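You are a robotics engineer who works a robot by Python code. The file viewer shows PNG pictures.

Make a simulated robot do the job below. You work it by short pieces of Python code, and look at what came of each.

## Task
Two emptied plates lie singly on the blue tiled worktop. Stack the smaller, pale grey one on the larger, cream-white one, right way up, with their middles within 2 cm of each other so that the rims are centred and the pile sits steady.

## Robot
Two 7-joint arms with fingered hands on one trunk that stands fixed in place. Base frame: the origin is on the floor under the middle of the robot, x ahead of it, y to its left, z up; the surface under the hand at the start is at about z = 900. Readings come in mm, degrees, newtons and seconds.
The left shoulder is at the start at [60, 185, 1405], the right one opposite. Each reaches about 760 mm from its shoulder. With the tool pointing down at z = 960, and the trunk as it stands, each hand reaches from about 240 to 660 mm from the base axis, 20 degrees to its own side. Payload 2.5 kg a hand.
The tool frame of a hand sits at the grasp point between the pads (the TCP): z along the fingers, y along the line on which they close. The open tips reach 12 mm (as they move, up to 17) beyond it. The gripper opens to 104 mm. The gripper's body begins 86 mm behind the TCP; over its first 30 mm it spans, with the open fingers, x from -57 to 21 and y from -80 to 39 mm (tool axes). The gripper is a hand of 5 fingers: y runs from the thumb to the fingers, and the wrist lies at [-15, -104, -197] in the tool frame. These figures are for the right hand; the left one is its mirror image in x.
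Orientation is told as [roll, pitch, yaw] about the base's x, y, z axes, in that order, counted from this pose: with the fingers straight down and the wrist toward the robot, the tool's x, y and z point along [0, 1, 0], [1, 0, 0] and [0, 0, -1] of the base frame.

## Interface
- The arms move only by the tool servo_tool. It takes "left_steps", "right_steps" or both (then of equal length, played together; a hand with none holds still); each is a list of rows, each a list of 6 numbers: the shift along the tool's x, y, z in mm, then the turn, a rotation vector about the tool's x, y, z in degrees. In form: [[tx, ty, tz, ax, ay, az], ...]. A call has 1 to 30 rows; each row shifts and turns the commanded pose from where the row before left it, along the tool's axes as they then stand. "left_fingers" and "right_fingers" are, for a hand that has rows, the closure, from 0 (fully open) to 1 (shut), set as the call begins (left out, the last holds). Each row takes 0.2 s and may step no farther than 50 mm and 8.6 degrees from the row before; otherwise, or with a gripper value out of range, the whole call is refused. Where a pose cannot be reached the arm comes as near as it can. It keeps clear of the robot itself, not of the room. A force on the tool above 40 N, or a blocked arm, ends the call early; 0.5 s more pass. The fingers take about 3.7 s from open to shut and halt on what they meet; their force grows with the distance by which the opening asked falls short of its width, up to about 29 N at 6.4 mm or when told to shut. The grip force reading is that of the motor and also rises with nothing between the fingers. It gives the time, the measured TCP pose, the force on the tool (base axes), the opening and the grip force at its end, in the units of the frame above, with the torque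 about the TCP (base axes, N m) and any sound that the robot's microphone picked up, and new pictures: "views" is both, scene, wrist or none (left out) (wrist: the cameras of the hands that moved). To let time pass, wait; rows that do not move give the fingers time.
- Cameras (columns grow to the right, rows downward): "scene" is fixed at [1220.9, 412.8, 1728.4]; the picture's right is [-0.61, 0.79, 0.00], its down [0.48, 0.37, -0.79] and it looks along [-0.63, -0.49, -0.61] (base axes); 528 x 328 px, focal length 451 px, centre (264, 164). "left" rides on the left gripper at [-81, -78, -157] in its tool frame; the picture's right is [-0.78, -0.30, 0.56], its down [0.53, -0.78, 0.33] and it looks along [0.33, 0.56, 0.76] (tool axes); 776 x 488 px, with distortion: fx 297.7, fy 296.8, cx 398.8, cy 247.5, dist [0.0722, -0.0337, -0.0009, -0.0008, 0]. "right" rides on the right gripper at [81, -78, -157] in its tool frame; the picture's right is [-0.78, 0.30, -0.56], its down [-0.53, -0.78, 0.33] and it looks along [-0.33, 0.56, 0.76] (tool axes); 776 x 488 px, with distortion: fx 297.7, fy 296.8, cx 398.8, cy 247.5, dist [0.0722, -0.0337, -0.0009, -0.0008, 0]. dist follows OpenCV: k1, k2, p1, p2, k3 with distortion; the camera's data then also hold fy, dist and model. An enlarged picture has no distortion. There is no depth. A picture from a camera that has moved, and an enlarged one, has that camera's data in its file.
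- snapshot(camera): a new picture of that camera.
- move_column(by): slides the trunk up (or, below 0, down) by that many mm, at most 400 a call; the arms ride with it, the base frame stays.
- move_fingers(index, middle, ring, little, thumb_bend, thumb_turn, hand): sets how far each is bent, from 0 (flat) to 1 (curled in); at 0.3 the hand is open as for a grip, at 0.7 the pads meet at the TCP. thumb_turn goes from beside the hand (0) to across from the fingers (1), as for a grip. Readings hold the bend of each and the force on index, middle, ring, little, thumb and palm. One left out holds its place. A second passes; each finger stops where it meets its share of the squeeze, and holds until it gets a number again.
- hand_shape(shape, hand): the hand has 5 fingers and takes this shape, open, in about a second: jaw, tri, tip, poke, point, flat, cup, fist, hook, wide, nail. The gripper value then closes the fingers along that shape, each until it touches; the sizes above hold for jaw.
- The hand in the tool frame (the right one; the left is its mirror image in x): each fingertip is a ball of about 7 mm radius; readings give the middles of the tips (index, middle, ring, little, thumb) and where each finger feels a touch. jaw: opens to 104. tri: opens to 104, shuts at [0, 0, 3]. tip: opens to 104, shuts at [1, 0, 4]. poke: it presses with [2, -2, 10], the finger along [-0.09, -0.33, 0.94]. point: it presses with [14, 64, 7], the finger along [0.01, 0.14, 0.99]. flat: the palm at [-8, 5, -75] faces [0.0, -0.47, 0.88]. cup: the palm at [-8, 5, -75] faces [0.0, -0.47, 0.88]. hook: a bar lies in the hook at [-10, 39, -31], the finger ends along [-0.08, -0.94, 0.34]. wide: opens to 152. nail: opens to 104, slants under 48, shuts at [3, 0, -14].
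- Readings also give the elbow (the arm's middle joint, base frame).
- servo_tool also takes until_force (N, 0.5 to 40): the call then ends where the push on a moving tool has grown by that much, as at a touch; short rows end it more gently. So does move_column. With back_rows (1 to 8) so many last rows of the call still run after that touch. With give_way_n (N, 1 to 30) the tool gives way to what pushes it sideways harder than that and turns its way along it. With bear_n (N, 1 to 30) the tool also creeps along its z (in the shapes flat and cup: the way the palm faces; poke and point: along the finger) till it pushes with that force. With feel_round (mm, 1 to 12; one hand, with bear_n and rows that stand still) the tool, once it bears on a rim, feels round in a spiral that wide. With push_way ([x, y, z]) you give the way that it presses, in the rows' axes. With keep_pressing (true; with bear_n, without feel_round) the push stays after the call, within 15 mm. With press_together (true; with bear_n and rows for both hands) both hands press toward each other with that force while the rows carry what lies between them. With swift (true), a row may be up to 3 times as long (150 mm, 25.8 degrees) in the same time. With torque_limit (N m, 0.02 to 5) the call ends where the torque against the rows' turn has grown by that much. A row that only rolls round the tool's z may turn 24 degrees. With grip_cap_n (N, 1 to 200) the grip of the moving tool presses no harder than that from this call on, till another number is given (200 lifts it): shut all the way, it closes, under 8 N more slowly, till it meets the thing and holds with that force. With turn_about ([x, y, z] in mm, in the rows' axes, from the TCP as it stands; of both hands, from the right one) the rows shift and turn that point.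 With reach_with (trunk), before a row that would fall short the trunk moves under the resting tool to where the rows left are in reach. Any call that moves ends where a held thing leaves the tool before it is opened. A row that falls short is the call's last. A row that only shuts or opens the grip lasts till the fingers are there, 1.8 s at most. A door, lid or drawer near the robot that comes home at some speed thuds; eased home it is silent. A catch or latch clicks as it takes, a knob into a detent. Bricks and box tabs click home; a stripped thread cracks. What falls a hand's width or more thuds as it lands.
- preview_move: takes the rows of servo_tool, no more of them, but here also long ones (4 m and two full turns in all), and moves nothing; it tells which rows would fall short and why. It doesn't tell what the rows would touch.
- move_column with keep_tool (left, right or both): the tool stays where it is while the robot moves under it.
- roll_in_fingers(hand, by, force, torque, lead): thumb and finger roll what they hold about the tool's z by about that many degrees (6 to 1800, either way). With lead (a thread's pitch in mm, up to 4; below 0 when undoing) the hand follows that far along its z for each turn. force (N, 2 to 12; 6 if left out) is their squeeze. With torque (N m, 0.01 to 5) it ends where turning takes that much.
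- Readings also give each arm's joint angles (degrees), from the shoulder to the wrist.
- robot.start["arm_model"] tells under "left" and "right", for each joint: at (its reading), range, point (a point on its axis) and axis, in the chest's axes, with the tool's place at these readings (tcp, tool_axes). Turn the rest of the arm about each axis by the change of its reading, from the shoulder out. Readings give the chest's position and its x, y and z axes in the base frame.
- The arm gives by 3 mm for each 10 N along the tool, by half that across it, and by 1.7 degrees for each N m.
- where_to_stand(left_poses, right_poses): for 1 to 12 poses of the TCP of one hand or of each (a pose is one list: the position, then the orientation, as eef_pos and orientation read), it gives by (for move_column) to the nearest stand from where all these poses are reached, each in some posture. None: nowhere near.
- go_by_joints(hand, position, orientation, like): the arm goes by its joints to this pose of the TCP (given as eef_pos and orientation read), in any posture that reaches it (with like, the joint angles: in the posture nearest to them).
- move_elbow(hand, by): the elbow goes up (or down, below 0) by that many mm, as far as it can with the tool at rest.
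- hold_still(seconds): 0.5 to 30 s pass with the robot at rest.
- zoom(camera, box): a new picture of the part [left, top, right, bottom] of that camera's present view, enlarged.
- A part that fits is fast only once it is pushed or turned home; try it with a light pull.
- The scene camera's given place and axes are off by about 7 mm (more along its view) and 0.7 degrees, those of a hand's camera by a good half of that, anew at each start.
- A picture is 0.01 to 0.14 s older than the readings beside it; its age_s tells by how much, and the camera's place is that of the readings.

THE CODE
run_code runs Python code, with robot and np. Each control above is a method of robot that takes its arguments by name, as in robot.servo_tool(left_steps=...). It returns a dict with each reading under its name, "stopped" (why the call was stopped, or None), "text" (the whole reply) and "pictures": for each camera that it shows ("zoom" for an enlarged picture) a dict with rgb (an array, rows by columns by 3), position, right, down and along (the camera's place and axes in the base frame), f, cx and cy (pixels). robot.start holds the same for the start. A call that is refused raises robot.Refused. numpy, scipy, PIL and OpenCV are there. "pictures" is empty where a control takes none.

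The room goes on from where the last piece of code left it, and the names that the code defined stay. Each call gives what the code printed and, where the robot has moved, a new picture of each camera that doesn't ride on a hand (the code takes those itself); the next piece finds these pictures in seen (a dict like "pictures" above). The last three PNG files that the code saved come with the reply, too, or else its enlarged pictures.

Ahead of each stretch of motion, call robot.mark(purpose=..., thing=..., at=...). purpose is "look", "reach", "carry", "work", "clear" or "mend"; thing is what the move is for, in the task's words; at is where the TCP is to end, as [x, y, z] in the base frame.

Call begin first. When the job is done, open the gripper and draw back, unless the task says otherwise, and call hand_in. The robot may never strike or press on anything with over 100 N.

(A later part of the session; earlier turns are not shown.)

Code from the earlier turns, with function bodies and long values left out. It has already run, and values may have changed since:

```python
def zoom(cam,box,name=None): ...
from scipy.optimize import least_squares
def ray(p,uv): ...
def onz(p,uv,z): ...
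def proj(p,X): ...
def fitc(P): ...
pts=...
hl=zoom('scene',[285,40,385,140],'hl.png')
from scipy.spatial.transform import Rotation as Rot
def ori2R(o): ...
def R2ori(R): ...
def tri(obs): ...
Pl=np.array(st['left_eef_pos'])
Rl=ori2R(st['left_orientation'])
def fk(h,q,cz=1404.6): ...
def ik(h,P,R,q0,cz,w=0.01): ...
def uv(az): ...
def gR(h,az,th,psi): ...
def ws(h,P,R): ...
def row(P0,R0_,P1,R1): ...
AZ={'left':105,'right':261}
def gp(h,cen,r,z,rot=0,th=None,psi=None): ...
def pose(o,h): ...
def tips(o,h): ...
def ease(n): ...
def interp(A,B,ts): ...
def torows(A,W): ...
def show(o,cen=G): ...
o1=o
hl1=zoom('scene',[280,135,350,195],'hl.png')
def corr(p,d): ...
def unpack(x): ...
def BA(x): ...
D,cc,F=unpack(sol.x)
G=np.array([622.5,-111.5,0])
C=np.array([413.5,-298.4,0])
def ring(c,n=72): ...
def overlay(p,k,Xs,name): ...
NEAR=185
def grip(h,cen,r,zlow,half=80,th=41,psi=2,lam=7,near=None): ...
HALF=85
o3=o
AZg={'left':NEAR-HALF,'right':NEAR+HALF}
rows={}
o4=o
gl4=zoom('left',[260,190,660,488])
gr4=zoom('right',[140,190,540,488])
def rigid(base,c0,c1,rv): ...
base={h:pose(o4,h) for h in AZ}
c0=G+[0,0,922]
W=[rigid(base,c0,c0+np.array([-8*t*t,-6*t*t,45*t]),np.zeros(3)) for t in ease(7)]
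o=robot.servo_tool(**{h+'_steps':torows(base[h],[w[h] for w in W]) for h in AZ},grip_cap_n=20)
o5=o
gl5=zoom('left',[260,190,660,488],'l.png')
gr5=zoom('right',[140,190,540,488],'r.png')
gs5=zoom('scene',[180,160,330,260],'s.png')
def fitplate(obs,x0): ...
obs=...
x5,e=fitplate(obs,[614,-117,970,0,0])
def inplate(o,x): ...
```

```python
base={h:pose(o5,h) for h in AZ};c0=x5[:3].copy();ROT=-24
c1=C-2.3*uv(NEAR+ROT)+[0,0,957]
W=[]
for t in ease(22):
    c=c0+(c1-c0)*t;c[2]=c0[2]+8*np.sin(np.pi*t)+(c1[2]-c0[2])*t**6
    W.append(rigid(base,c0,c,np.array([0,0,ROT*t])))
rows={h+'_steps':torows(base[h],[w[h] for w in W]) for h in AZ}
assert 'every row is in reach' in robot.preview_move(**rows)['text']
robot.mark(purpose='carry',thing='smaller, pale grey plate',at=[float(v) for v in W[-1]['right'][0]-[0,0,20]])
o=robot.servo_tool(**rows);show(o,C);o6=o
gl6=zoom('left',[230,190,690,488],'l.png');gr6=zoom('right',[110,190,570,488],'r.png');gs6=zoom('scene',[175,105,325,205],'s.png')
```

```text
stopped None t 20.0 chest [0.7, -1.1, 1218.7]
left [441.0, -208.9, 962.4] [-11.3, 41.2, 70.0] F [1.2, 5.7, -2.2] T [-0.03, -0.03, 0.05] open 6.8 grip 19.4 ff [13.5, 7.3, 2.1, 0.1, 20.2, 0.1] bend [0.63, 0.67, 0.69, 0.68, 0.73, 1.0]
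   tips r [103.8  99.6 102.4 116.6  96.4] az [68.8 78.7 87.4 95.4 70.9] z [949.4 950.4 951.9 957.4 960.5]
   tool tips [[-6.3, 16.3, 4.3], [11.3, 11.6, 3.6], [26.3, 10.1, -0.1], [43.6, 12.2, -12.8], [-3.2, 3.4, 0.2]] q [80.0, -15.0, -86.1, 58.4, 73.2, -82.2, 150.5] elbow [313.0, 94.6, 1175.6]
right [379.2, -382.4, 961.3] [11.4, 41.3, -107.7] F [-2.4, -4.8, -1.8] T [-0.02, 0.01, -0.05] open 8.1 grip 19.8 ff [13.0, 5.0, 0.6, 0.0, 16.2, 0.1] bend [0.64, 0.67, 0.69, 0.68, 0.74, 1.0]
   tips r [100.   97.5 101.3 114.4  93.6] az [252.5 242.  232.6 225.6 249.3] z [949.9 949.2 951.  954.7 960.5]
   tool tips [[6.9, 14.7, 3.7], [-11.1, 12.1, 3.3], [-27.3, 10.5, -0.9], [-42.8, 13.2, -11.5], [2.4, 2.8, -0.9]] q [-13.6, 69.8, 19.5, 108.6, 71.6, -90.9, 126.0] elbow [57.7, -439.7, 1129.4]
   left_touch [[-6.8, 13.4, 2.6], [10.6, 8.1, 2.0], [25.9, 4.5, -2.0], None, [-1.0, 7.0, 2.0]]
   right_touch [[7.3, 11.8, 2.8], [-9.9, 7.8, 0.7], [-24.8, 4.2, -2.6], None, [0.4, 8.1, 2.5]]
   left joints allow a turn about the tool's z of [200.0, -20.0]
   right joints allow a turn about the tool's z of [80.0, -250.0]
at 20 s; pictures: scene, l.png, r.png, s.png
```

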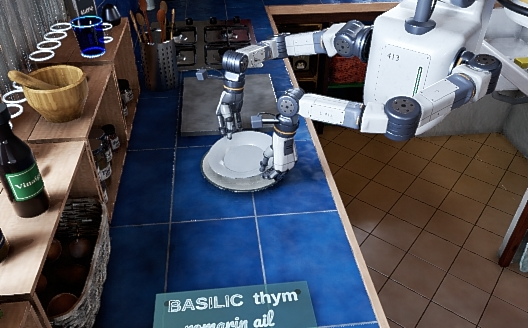

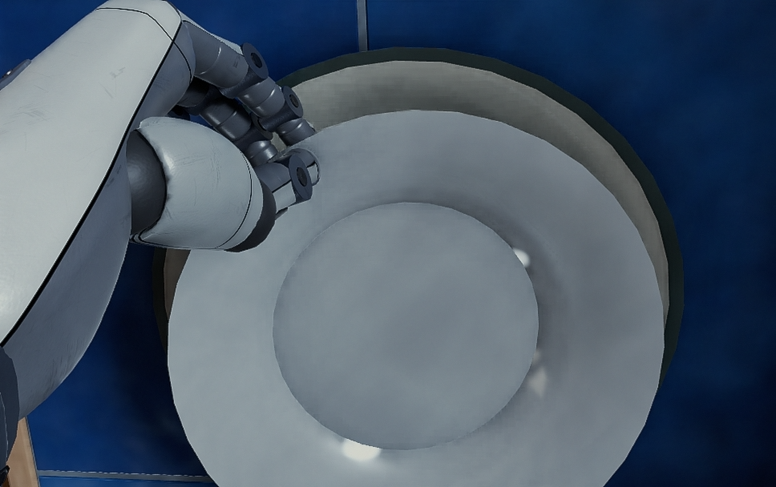

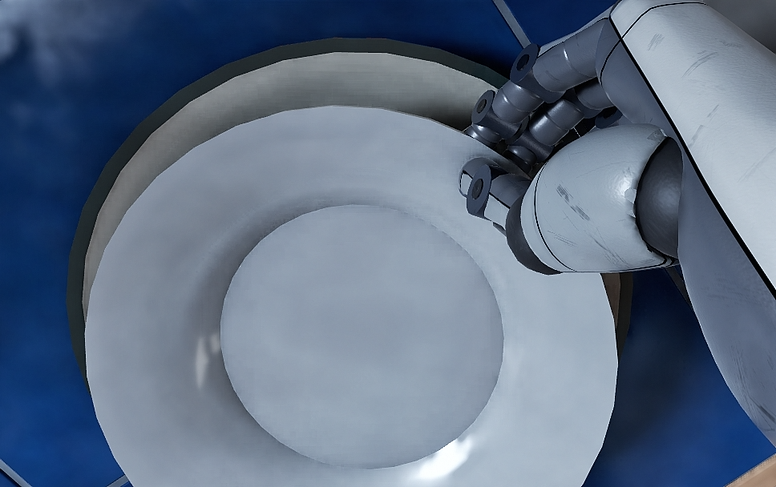

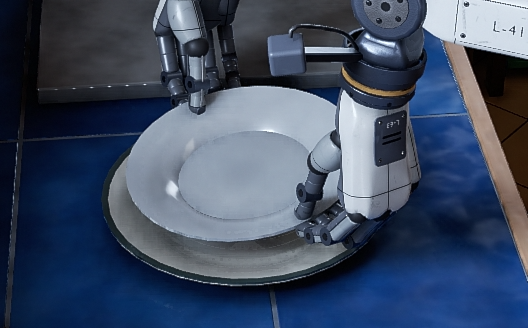

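```python
obs=[('well','l',gl6,[(410,202),(455,210),(495,234),(525,274),(538,322),(529,370),(499,412),(453,441),(400,449),(338,433),(294,391),(273,330),(284,278),(320,233),(365,208)]),
('rim','l',gl6,[(340,123),(375,114),(425,110),(470,114),(515,128),(560,153),(595,182),(630,224),(655,280),(664,335),(659,390),(641,435),(611,475),(199,462),(177,415),(167,355),(173,300)]),
('well','r',gr6,[(360,205),(310,211),(265,236),(234,280),(220,340),(231,392),(264,436),(320,463),(380,467),(440,448),(485,405),(503,345),(494,293),(460,243),(415,215)]),
('rim','r',gr6,[(440,124),(400,112),(335,106),(285,111),(240,124),(195,148),(152,182),(117,228),(95,275),(85,340),(93,400),(111,450),(602,460),(614,410),(616,355),(609,305)]),
('rim','s',gs6,[(126,175),(133,147),(155,120),(215,90),(255,86),(295,90),(330,102),(280,234),(225,241),(180,235),(150,218),(132,196)])]
x6,e=fitplate(obs,[415,-298,957,0,0]);print(x6,e);inplate(o6,x6)
cin=[('l',gl6,[(300,86),(350,68),(400,61),(445,60),(500,74),(550,98),(590,129),(625,168),(650,208),(664,255),(669,295),(165,270),(165,300)]),
('r',gr6,[(470,76),(420,59),(380,52),(330,52),(280,61),(230,79),(185,106),(145,142),(112,186),(92,232),(83,290),(621,290)]),
('s',gs6,[(108,195),(115,170),(118,225),(140,248),(180,268),(240,279),(300,274),(335,260)])]
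for k,p,u in cin: print(k,np.round(fitc(onz(corr(p,D[k]),u,921.5)),1))
print(np.round(fitc(np.vstack([onz(corr(p,D[k]),u,921.5) for k,p,u in cin])),1))
```

```text
[ 415.3 -298.2  957.4    2.     6.8] 1.1721873942915795
left tips r [103.   98.9 101.9 116.4  95.5] az [69.1 79.2 87.9 96.2 72.2] z [-7.  -8.2 -8.6 -5.5  3.5]
   touch r [102.   97.4  99.3  96.9] z [-3.8 -4.6 -3.5 -0.8]
right tips r [100.8  98.4 102.2 115.5  94.5] az [252.1 241.8 232.5 225.4 248.1] z [ -7.9 -10.7 -11.1  -9.6   1.9]
   touch r [99.2 97.  98.6 96. ] z [-5.3 -5.8 -5.1 -4.5]
l [ 413.6 -297.1  121.8    0.6]
r [ 414.6 -299.3  122.5    0.3]
s [ 405.5 -297.3  128.4    0.8]
[ 413.  -298.1  123.2    1.5]
at 20 s; pictures: none, as the robot has not moved
```

```python
base={h:pose(o6,h) for h in AZ};c0=x6[:3].copy()
AZc={h:AZg[h]+ROT for h in AZ}
dz=np.cumsum([2,4,4,3,2]+[1.5]*11)
W=[rigid(base,c0,c0+np.array([0.6*min(1,d/12),-0.5*min(1,d/12),-d]),np.zeros(3)) for d in dz]
rows={h+'_steps':torows(base[h],[(w[h][0]+0.4*min(1,d/12)*uv(AZc[h]),w[h][1]) for w,d in zip(W,dz)]) for h in AZ}
robot.mark(purpose='carry',thing='smaller, pale grey plate',at=[380.,-383.,939.])
o=robot.servo_tool(**rows,until_force=2.5);show(o,C);o7=o
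gl7=zoom('left',[230,190,690,488],'l.png');gr7=zoom('right',[110,190,570,488],'r.png');gs7=zoom('scene',[190,125,310,200],'s.png')
```

```text
stopped stopped in row 8 (right hand): the force on the tool changed by as much as was asked; the commanded pose now lies on the row's line, as far along as the tool got t 22.2 chest [-1.4, 0.1, 1218.8]
left [441.1, -208.7, 945.4] [-11.2, 41.2, 69.9] F [0.6, 3.0, -1.0] T [-0.02, -0.03, 0.02] open 6.7 grip 19.9 ff [13.7, 6.8, 2.0, 0.0, 20.3, 0.1] bend [0.63, 0.67, 0.69, 0.68, 0.72, 1.0]
   tips r [104.   99.9 102.7 116.9  96.6] az [68.7 78.7 87.3 95.3 70.9] z [932.4 933.5 935.  940.4 943.5]
   tool tips [[-6.3, 16.3, 4.3], [11.3, 11.6, 3.6], [26.3, 10.1, -0.1], [43.6, 12.2, -12.8], [-3.2, 3.4, 0.2]] q [77.9, -15.0, -87.0, 57.7, 71.9, -80.5, 150.2] elbow [307.5, 96.9, 1165.0]
right [379.5, -382.5, 942.6] [11.4, 41.3, -107.7] F [-1.7, -3.3, -0.2] T [0.03, 0.04, -0.05] open 8.1 grip 19.9 ff [12.6, 6.1, 0.5, 0.1, 16.7, 0.1] bend [0.64, 0.67, 0.7, 0.68, 0.75, 1.0]
   tips r [100.   97.5 100.2 114.3  92.9] az [252.7 242.2 232.8 225.8 248.8] z [931.2 930.5 933.5 936.  942. ]
   tool tips [[6.9, 14.7, 3.7], [-11.1, 12.1, 3.3], [-27.0, 9.0, -1.2], [-42.8, 13.2, -11.5], [1.3, 2.1, -0.8]] q [-14.1, 69.5, 16.9, 107.4, 70.5, -87.7, 125.6] elbow [58.0, -438.4, 1128.7]
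   left_touch [[-7.0, 12.8, 1.7], [10.6, 8.2, 2.0], [25.7, 4.8, -2.0], None, [-0.9, 6.7, 1.7]]
   right_touch [[7.2, 10.7, 1.5], [-9.1, 6.2, 2.1], [-24.5, 3.3, -3.7], None, [0.3, 7.2, 2.6]]
   left joints allow a turn about the tool's z of [190.0, -20.0]
   right joints allow a turn about the tool's z of [80.0, -250.0]
   stopped in row 8 (right hand) the force on the tool changed by as much as was asked; the commanded pose now lies on the row's line, as far along as the tool got
at 22 s; pictures: scene, l.png, r.png, s.png
```

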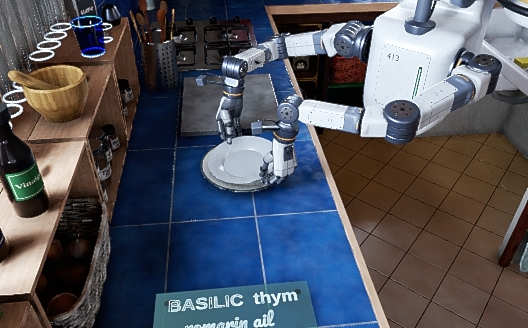

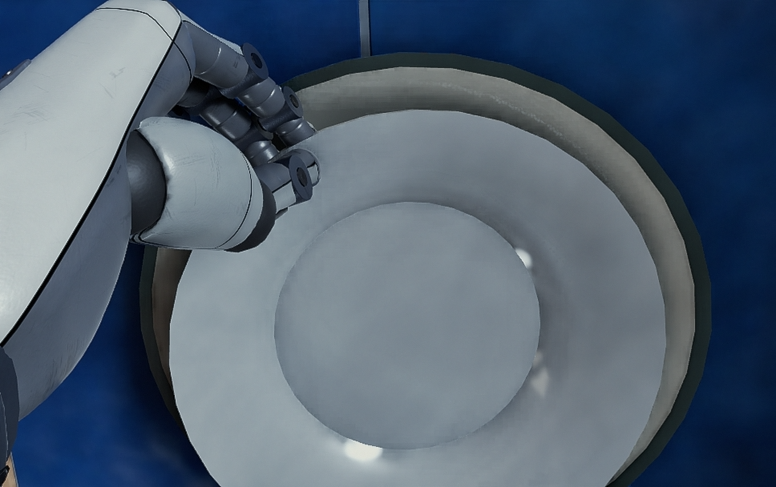

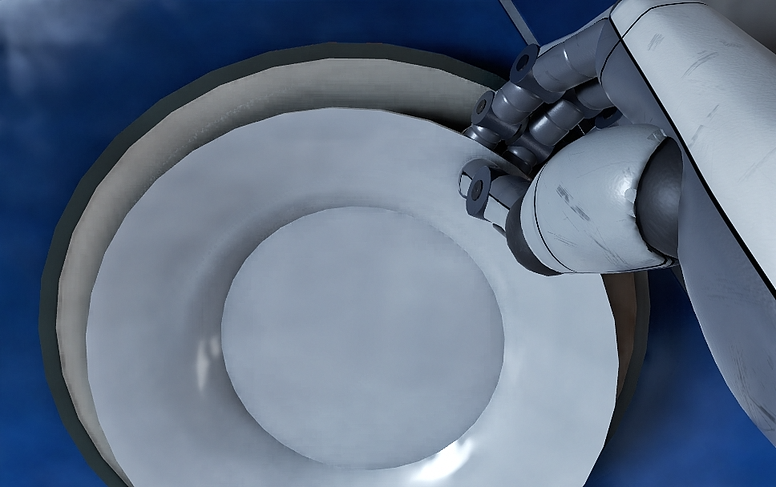

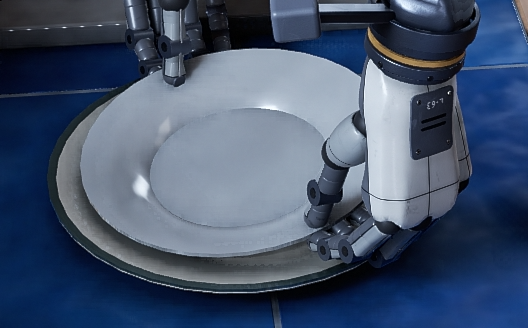

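```python
def onx(p,k,u,P,R,x):
    q=corr(p,D[k]);d=ray(q,u)[0]@R;o_=(q['position']-P)@R;return o_+d*(x-o_[0])/d[0]
for n,u,x in [('idx tip',(178,274),-5.5),('idx DIP',(184,248),-8),('idx PIP',(192,205),-10),('mid tip',(202,287),11),('mid DIP',(202,269),11.5),('mid PIP',(207,221),12),('ring tip',(229,291),28.4),('ring DIP',(234,269),29.5),('ring PIP',(244,224),31),('lit DIP',(271,243),46)]:
    print('open',n,onx(hl,'s',u,Pl,Rl,x))
P,R=pose(o1,'left')
for n,u,x in [('ring DIP cap',(228,232),21),('lit DIP cap',(261,187),38),('mid PIP cap',(286,255),3)]:
    print('0.61',n,onx(hl1,'s',u,P,R,x))
obs=[('well','l',gl7,[(410,202),(455,209),(496,233),(526,273),(540,322),(531,370),(501,412),(454,441),(400,449),(339,433),(295,391),(275,330),(285,278),(320,233),(365,208)]),
('rim','l',gl7,[(340,123),(375,114),(425,110),(470,113),(515,127),(560,152),(596,181),(632,224),(657,280),(666,335),(661,390),(643,435),(613,475),(201,462),(179,415),(169,355),(175,300)]),
('well','r',gr7,[(360,206),(310,213),(265,238),(235,281),(221,341),(232,393),(265,438),(320,465),(380,469),(440,450),(486,406),(504,346),(495,294),(460,244),(415,216)]),
('rim','r',gr7,[(440,125),(400,113),(335,107),(285,112),(240,126),(195,150),(153,184),(118,229),(96,276),(86,340),(94,400),(112,450),(604,460),(616,410),(618,355),(610,305)])]
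x7,e=fitplate(obs,[415,-298,940,0,0]);print(x7,e);inplate(o7,x7)
a=zoom('scene',[235,160,300,200],'s.png');a=zoom('right',[350,190,480,290],'r.png');a=zoom('left',[320,190,450,290],'l.png')
```

```text
open idx tip [-5.5 61.7 -2.9]
open idx DIP [ -8.   53.2 -15.3]
open idx PIP [-10.   44.7 -38.9]
open mid tip [11.  61.5 -0.6]
open mid DIP [ 11.5  64.1 -14. ]
open mid PIP [ 12.   63.9 -45.1]
open ring tip [28.4 61.1 -4.6]
open ring DIP [ 29.5  59.9 -19. ]
open ring PIP [ 31.   56.5 -46.7]
open lit DIP [ 46.   51.3 -37.9]
0.61 ring DIP cap [ 21.   32.  -12.3]
0.61 lit DIP cap [ 38.   29.2 -27.6]
0.61 mid PIP cap [  3.   46.1 -33.4]
[ 415.2 -297.8  941.1    2.5    6.3] 0.9057524475847751
left tips r [102.8  98.7 101.7 116.2  95.5] az [68.9 79.  87.7 96.  71.9] z [ -8.9  -9.9 -10.2  -7.1   1.7]
   touch r [102.   97.3  99.3  96.7] z [-4.6 -6.4 -5.2 -2.2]
right tips r [101.2  98.7 101.5 115.5  94.1] az [252.5 242.3 232.8 225.8 247.9] z [ -9.1 -11.9 -10.8 -10.4   0.8]
   touch r [99.6 95.1 98.8 95.6] z [-4.9 -6.7 -4.7 -5.2]
at 22 s; pictures: s.png, r.png, l.png
```

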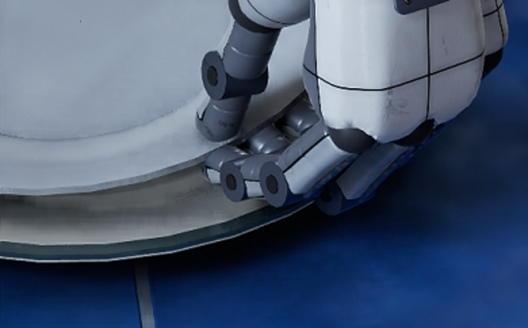

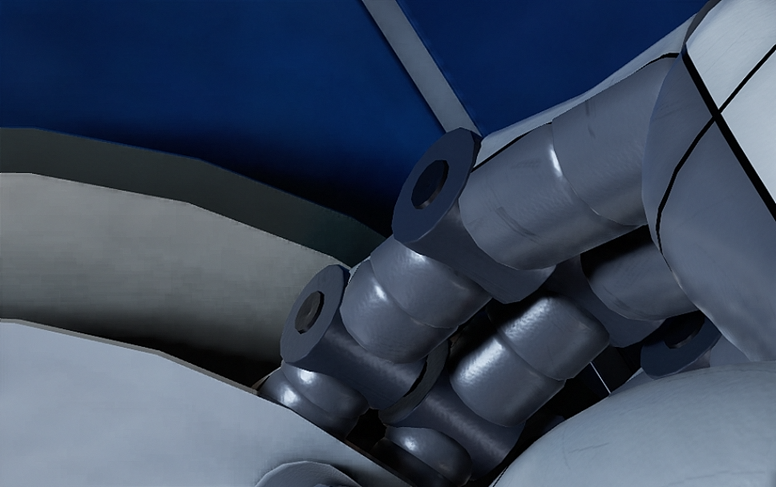

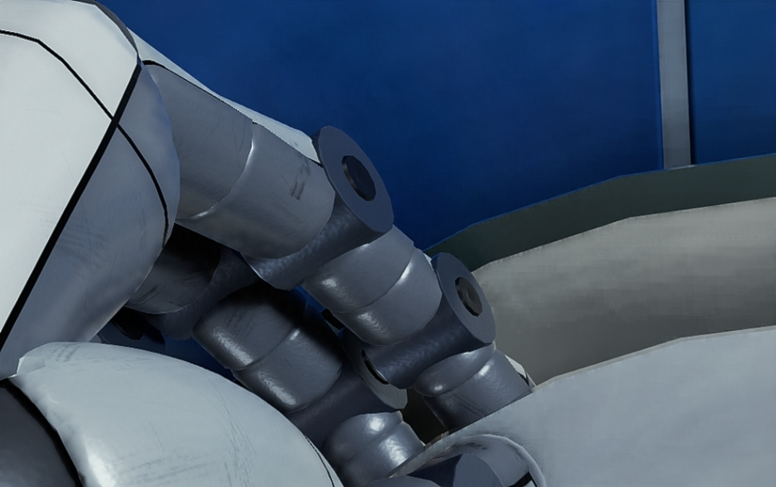

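```python
def cream(r): return np.interp(r,[0,75,122.5,129,129.1,400],[906,906,921.5,921.5,900,900])
def midfinger(h,ty):
    s_=np.radians(59-(ty-18.2)*43/41);x=-11.2 if h=='right' else 11.2
    tip=np.array([x,ty,3.5]);dip=tip+17.8*np.array([0,np.sin(s_),-np.cos(s_)])
    s2=np.radians(25-(ty-18.2)*25/41);pip=dip+30.5*np.array([0,np.sin(s2),-np.cos(s2)])
    return tip,dip,pip
def place_hand(h,R,az,ty,rt,clear):
    tip,dip,pip=midfinger(h,ty)
    P=C+rt*uv(az)-R@tip;P[2]=0;need=[]
    S=[(tip+(dip-tip)*t,6+1.4*t) for t in np.linspace(0,1,5)]+[(dip+(pip-dip)*t,7.4+0.8*t) for t in np.linspace(0,1,7)]
    for c,rad in S:
        X=P+R@c;r=np.hypot(*(X[:2]-C[:2]));d=np.linspace(-rad,rad,21)
        need.append((cream(r+d)+np.sqrt(np.maximum(0,rad**2-d**2))).max()-X[2])
    P[2]=max(need)+clear;return P,R
AZm={'left':78.7,'right':242.2};RT={'left':99.9,'right':97.5}
rows={}
for h in AZ:
    P,R=pose(o7,h);cl0=P[2]-place_hand(h,R,AZm[h],12,RT[h],0)[0][2];print(h,'model clearance',cl0)
    W=[]
    for k in range(1,7):
        ty=np.clip(7+2.81*(k+0.5),12,21.6);t=k/6
        W.append(place_hand(h,R,AZm[h],ty,RT[h]+0.6*t,cl0+(0.5-cl0)*t))
    rows[h+'_steps']=torows((P,R),W);print(np.array([w[0] for w in W]))
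robot.mark(purpose='carry',thing='smaller, pale grey plate',at=[float(v) for v in W[-1][0]])
o=robot.servo_tool(**rows,left_fingers=0.72,right_fingers=0.72);show(o,C);o8=o
gl8=zoom('left',[230,190,690,488],'l.png');gr8=zoom('right',[110,190,570,488],'r.png');gs8=zoom('scene',[190,125,310,200],'s.png')
```

```text
left model clearance 0.6037428270852843
[[ 440.9 -208.9  945.4]
 [ 440.4 -210.2  946.2]
 [ 439.7 -212.1  947.3]
 [ 439.  -214.   948.3]
 [ 438.5 -215.3  949. ]
 [ 438.6 -215.2  949. ]]
right model clearance -1.5127090053558732
[[ 379.4 -382.8  943. ]
 [ 379.8 -381.5  944.1]
 [ 380.4 -379.5  945.5]
 [ 381.  -377.6  946.9]
 [ 381.4 -376.3  947.9]
 [ 381.3 -376.4  948.3]]
stopped None t 24.5 chest [-0.3, 0.8, 1220.8]
left [437.6, -215.4, 951.3] [-11.1, 41.4, 69.9] F [-0.7, 1.5, 3.1] T [0.22, 0.0, 0.1] open 31.5 grip 0.0 ff [2.0, 5.8, 0.0, 0.0, 0.1, 0.0] bend [0.59, 0.55, 0.59, 0.58, 0.58, 1.0]
   tips r [ 99.7 103.  104.2 117.7  68.6] az [69.6 78.9 87.8 94.6 74.2] z [935.1 929.7 933.  938.  963.1]
   tool tips [[-5.7, 20.8, 4.4], [11.1, 25.9, 3.9], [26.6, 21.8, 0.0], [41.8, 24.3, -12.0], [-0.2, -21.2, 3.0]] q [78.4, -16.8, -86.4, 56.0, 72.1, -81.2, 149.8] elbow [306.2, 89.0, 1171.4]
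right [382.6, -377.0, 951.0] [11.9, 41.1, -107.3] F [2.0, 2.6, 6.0] T [-0.07, 0.07, -0.03] open 32.5 grip 0.0 ff [2.1, 8.1, 0.0, 0.0, 0.0, 0.0] bend [0.59, 0.55, 0.59, 0.59, 0.58, 1.0]
   tips r [ 99.1 101.1 102.6 115.9  65.8] az [253.3 243.6 233.9 226.8 248.3] z [934.4 928.8 932.6 936.8 963.2]
   tool tips [[6.4, 22.1, 4.1], [-10.9, 26.3, 4.3], [-27.5, 21.8, -0.3], [-43.0, 24.4, -11.6], [0.4, -22.0, 3.2]] q [-12.2, 70.6, 15.5, 108.5, 71.1, -88.3, 127.3] elbow [61.0, -442.0, 1130.2]
   left_touch [[-6.3, 17.1, 2.0], [11.8, 45.4, -2.7], None, None, None]
   right_touch [[6.4, 17.7, 2.3], [-12.9, 45.9, -3.0], None, None, None]
   left joints allow a turn about the tool's z of [190.0, -20.0]
   right joints allow a turn about the tool's z of [80.0, -250.0]
at 25 s; pictures: scene, l.png, r.png, s.png
```

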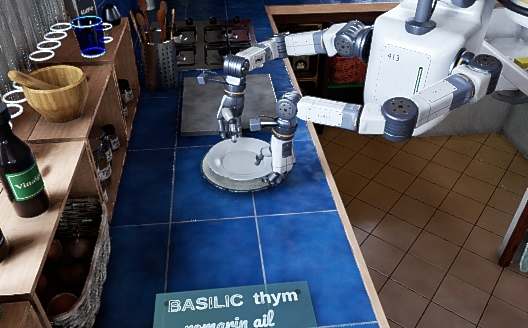

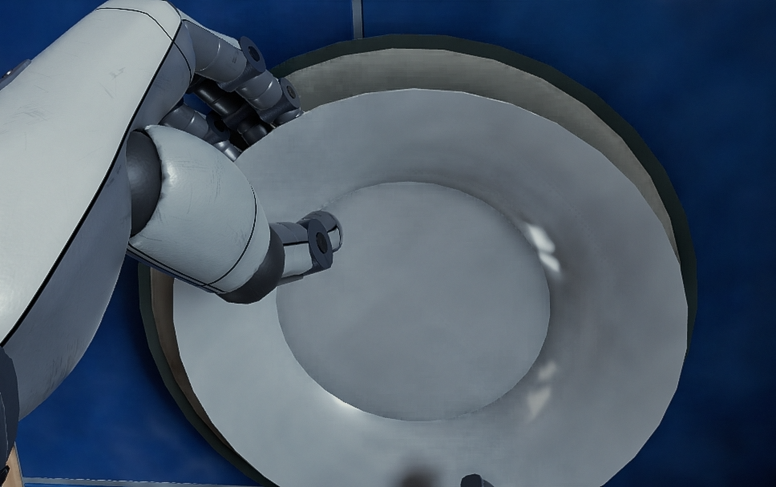

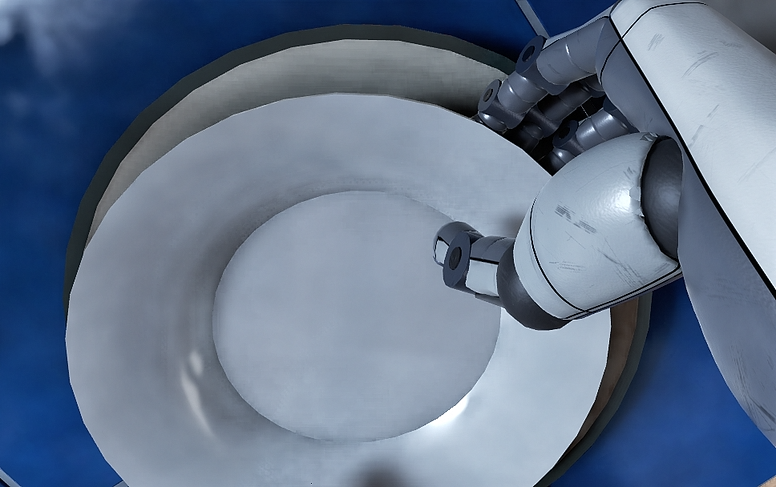

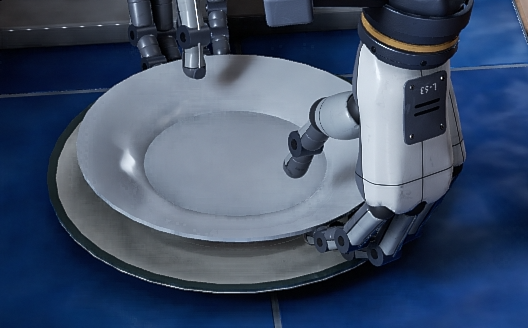

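```python
obs=[('well','l',gl8,[(410,181),(460,189),(505,215),(537,255),(550,305),(540,355),(510,392),(465,415),(415,421),(360,410),(310,380),(283,338),(277,305),(350,194)]),
('rim','l',gl8,[(305,111),(355,96),(418,88),(470,91),(520,108),(570,131),(615,165),(650,205),(678,260),(688,320),(682,378),(660,430),(630,475),(232,463),(198,415),(177,355),(173,300)]),
('well','r',gr8,[(360,190),(305,197),(260,222),(227,262),(213,320),(224,370),(256,410),(305,435),(355,441),(420,430),(470,394),(497,342),(499,305),(420,204)]),
('rim','r',gr8,[(470,120),(410,102),(345,93),(290,99),(235,115),(185,140),(138,177),(100,222),(76,275),(65,340),(72,400),(93,450),(560,463),(597,400),(610,345),(530,156)])]
x8,e=fitplate(obs,[415,-298,940,0,0]);print(x8,e);inplate(o8,x8)
cin=[('l',gl8,[(290,76),(345,57),(400,48),(445,49),(500,60),(550,80),(595,112),(635,155),(665,205),(678,250),(151,290),(157,345)]),
('r',gr8,[(500,70),(450,53),(390,40),(340,39),(280,48),(225,66),(178,96),(138,135),(105,186),(88,235),(638,300),(628,375),(600,425)])]
for k,p,u in cin: print(k,np.round(fitc(onz(corr(p,D[k]),u,921.5)),1))
help(robot.move_fingers)
```

```text
[ 418.2 -296.8  947.7   -1.2   -1.4] 1.1629775037915306
left tips r [ 96.8 100.9 102.9 116.8  65.7] az [72.1 81.6 90.5 97.1 77.3] z [-11.5 -16.4 -12.6  -7.   16.4]
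   touch r [ 95.6 119.9] z [ -7.2 -24.3]
right tips r [101.9 104.5 106.7 120.3  69.3] az [250.8 241.4 232.1 225.5 245.5] z [-14.4 -19.5 -15.2 -10.6  14.9]
   touch r [ 99.8 123.9] z [-10.2 -27.5]
l [ 412.8 -299.4  123.6    0.7]
r [ 414.4 -295.8  125.     1. ]
Help on function call in module __main__:

call(**given)
at 25 s; pictures: none, as the robot has not moved
```

```python
rows={}
for h in AZ:
    R=pose(o7,h)[1];S0=place_hand(h,R,AZm[h],21.6,RT[h]+0.6,0.5);W=[]
    drs=list(np.linspace(0.9,2.5,10))+[4,6,8,10.5,13.5,17,21]
    for k,dr in enumerate(drs,1):
        ty=min(48.6,21.6+2.81*(k+0.6))
        W.append(place_hand(h,R,AZm[h],ty,RT[h]+dr,2.2 if k<16 else 2.2+1.5*(k-15)))
    rows[h+'_steps']=torows(S0,W);print(h,np.array([w[0] for w in W])[[0,4,9,12,16]])
assert 'every row is in reach' in robot.preview_move(**rows)['text']
robot.mark(purpose='clear',thing='smaller, pale grey plate',at=[float(v) for v in W[-1][0]])
o=robot.servo_tool(**rows,left_fingers=0.2,right_fingers=0.2);show(o,C);o9=o
gl9=zoom('left',[230,170,690,488],'l.png');gr9=zoom('right',[110,170,570,488],'r.png');gs9=zoom('scene',[190,125,310,200],'s.png')
```

```text
left [[ 437.5 -218.1  952.4]
 [ 434.7 -225.3  956.3]
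 [ 431.9 -232.4  960.2]
 [ 433.  -227.   961.9]
 [ 435.6 -214.3  968.7]]
right [[ 382.2 -373.4  951.7]
 [ 384.5 -366.   955.7]
 [ 386.6 -358.8  959.6]
 [ 384.1 -363.6  961.2]
 [ 378.  -375.1  968. ]]
stopped None t 28.6 chest [0.3, 0.5, 1219.8]
left [435.3, -213.1, 967.8] [-11.3, 41.5, 69.7] F [0.0, 0.2, 0.7] T [0.02, 0.0, 0.01] open 86.3 grip 0.1 ff [0.1, 0.6, 0.1, 0.0, 0.0, 0.1] bend [0.38, 0.34, 0.38, 0.38, 0.37, 0.98]
   tips r [123.3 124.6 125.9 140.7  48.6] az [70.9 78.6 86.7 92.3 79.8] z [933.2 928.2 931.3 939.7 999. ]
   tool tips [[-5.9, 49.7, 3.5], [11.1, 52.8, 4.0], [28.2, 48.8, 0.1], [42.6, 50.3, -15.7], [0.0, -50.4, 3.0]] q [79.8, -15.5, -84.5, 59.2, 72.4, -83.6, 151.1] elbow [310.7, 94.1, 1175.2]
right [378.9, -374.4, 970.1] [11.5, 41.3, -108.0] F [0.0, 0.9, 1.7] T [-0.02, 0.05, -0.01] open 85.0 grip 0.1 ff [0.1, 1.5, 0.0, 0.0, 0.0, 0.1] bend [0.38, 0.34, 0.38, 0.38, 0.38, 0.98]
   tips r [118.6 121.1 122.2 135.9  45.1] az [251.  242.6 234.2 228.5 241.8] z [ 935.9  930.3  933.2  942.  1000.1]
   tool tips [[6.7, 49.3, 3.6], [-11.2, 53.7, 3.6], [-28.4, 49.4, 0.0], [-42.6, 49.8, -15.2], [0.8, -48.8, 3.2]] q [-12.7, 70.9, 19.3, 110.1, 72.5, -91.9, 128.2] elbow [58.8, -441.6, 1134.5]
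   left_touch [None, [12.2, 58.0, 7.6], None, None, None]
   right_touch [None, [-15.9, 58.0, 10.6], None, None, None]
   left joints allow a turn about the tool's z of [200.0, -20.0]
   right joints allow a turn about the tool's z of [70.0, -260.0]
at 29 s; pictures: scene, l.png, r.png, s.png
```

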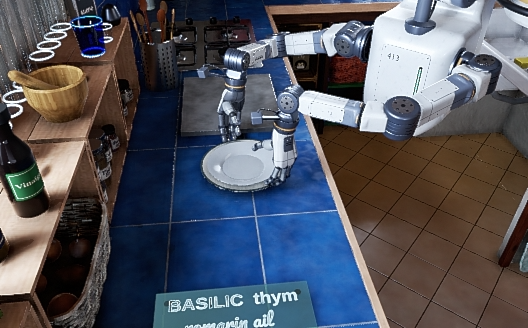

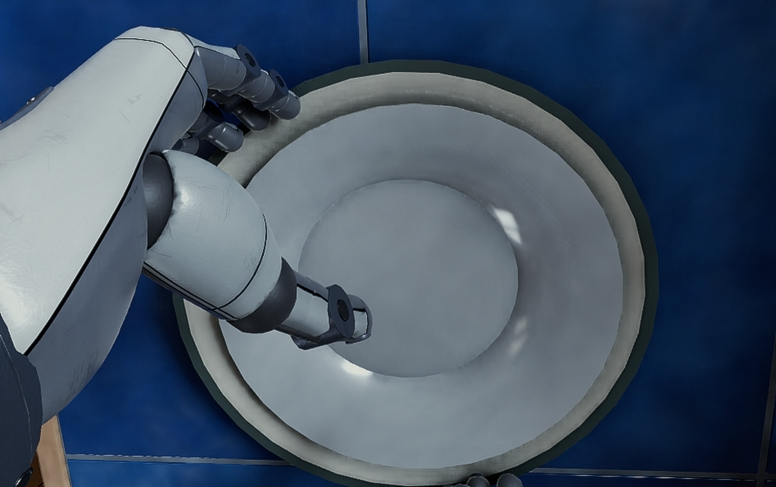

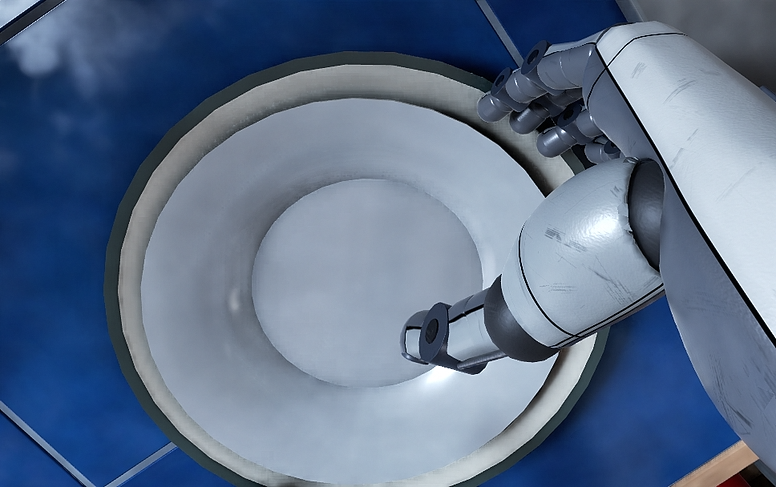

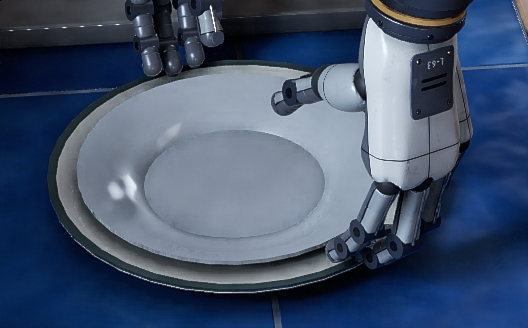

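```python
rows={};E={}
for h,dv in (('left',np.array([0,95,130.])),('right',np.array([-25,-65,130.]))):
    P,R=pose(o9,h);ts=[0.05,0.14,0.28,0.45,0.63,0.79,0.92,1.0]
    W=[(P+dv*[t**1.3,t**1.3,t],R) for t in ts];rows[h+'_steps']=torows((P,R),W);E[h]=W[-1][0]
assert 'every row is in reach' in robot.preview_move(**rows)['text']
robot.mark(purpose='clear',thing='stacked plates',at=[float(v) for v in E['right']])
o=robot.servo_tool(**rows,left_fingers=0,right_fingers=0);show(o,C);o10=o
def boxfor(cam):
    p=robot.snapshot(camera=cam)['pictures'][cam];u=proj(p,ring(cc['c_out']));return [int(u[:,0].min()-12),int(u[:,1].min()-12),int(u[:,0].max()+12),int(min(488,u[:,1].max()+12))]
gl10=zoom('left',boxfor('left'),'l.png');gr10=zoom('right',boxfor('right'),'r.png');gs10=zoom('scene',[190,130,300,203],'s.png')
```

```text
stopped None t 30.6 chest [0.4, 0.5, 1220.2]
left [436.7, -120.1, 1096.8] [-11.4, 41.5, 69.6] F [-0.3, -0.7, 0.0] T [-0.03, -0.03, -0.01] open 97.6 grip 0.2 ff [0.0, 0.0, 0.0, 0.0, 0.0, 0.0] bend [0.31, 0.3, 0.3, 0.31, 0.34, 0.97]
   tips r [219.6 221.5 227.3 239.2 136.1] az [78.6 82.7 87.2 90.8 87. ] z [1058.1 1053.4 1052.9 1067.1 1134.8]
   tool tips [[-5.5, 56.8, 2.5], [10.8, 59.1, 3.6], [28.7, 60.2, -0.3], [43.3, 55.5, -18.3], [0.5, -59.1, 1.5]] q [99.9, 5.2, -83.6, 81.3, 93.3, -90.4, 153.8] elbow [327.0, 188.5, 1269.1]
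right [351.9, -439.7, 1098.9] [11.5, 41.4, -107.9] F [-0.1, -0.1, -0.1] T [0.01, 0.01, 0.0] open 98.6 grip 0.1 ff [0.0, 0.0, 0.0, 0.0, 0.0, 0.0] bend [0.3, 0.3, 0.3, 0.32, 0.34, 0.97]
   tips r [195.7 194.9 198.6 211.6 108. ] az [249.6 244.8 239.7 235.3 244.2] z [1059.4 1055.7 1054.6 1068.6 1135.9]
   tool tips [[6.0, 57.7, 3.1], [-10.7, 58.5, 4.0], [-28.1, 59.7, 0.8], [-43.2, 56.9, -18.8], [-0.2, -59.3, 3.0]] q [-13.8, 78.3, 45.0, 99.2, 82.8, -112.1, 116.4] elbow [61.7, -451.2, 1176.8]
   left joints allow a turn about the tool's z of [360.0, -60.0]
   right joints allow a turn about the tool's z of [80.0, -190.0]
at 32 s; pictures: scene, l.png, r.png, s.png
```

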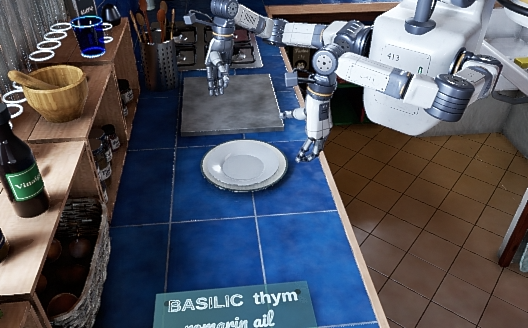

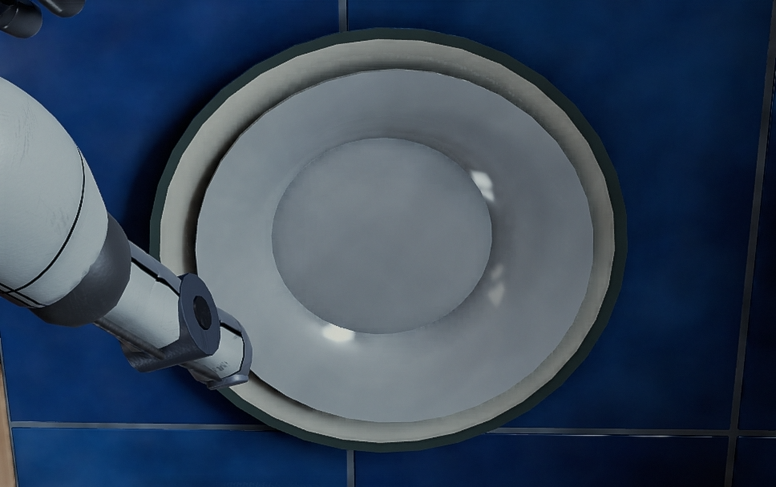

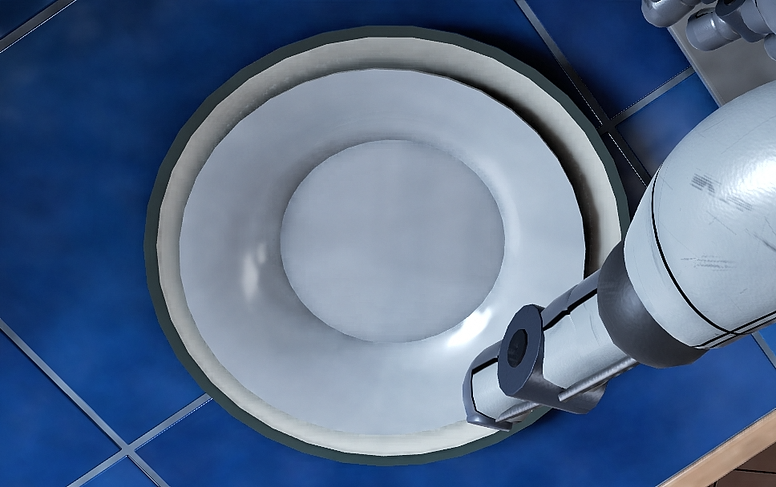

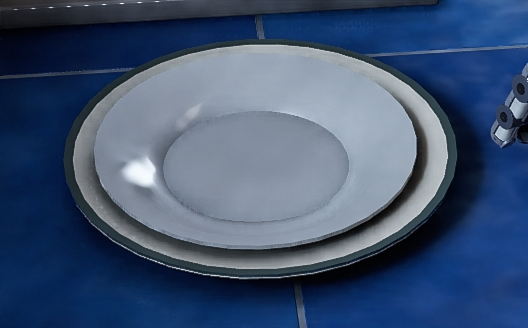

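```python
obs=[('rim','l',gl10,[(395,69),(460,80),(525,112),(572,165),(593,235),(580,305),(540,367),(480,407),(400,422),(320,412),(255,376),(196,250),(208,185),(245,128),(315,84)]),
('well','l',gl10,[(385,137),(445,155),(482,195),(492,235),(478,282),(435,321),(380,333),(320,317),(283,280),(272,235),(287,187),(330,149)]),
('rim','r',gr10,[(380,69),(450,79),(520,116),(565,172),(585,245),(300,84),(235,125),(193,185),(179,250),(195,320),(240,382),(305,422),(385,436),(450,424)]),
('well','r',gr10,[(392,139),(450,155),(492,195),(505,240),(490,292),(447,330),(395,342),(335,328),(295,290),(280,240),(297,187),(340,150)]),
('rim','s',gs10,[(95,155),(110,110),(160,73),(255,52),(340,65),(395,100),(417,150),(398,195),(340,231),(255,246),(170,234),(115,200)])]
xf,e=fitplate(obs,[415,-298,930,0,0]);print(xf,e)
cin=[('l',gl10,[(395,40),(470,52),(545,95),(595,162),(614,235),(598,315),(553,378),(485,422),(395,442),(305,432),(245,400),(160,240),(175,175),(225,103),(300,55)]),
('r',gr10,[(385,37),(465,49),(545,97),(598,160),(620,230),(295,55),(220,103),(172,175),(157,245),(175,325),(225,395),(300,441),(385,456),(460,446)]),
('s',gs10,pts['c_in']['s'][1])]
cf=fitc(np.vstack([onz(corr(p,D[k]),u,921.5) for k,p,u in cin]));print(np.round(cf,1),'offset',np.hypot(xf[0]-cf[0],xf[1]-cf[1]))
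```

```text
[ 416.4 -299.7  927.1   -0.3    0.1] 1.245425037907973
[ 412.6 -298.5  122.4    1.3] offset 3.945041050574545
at 32 s; pictures: none, as the robot has not moved
```

Request:
hand_in()

```text
Handed in.
```

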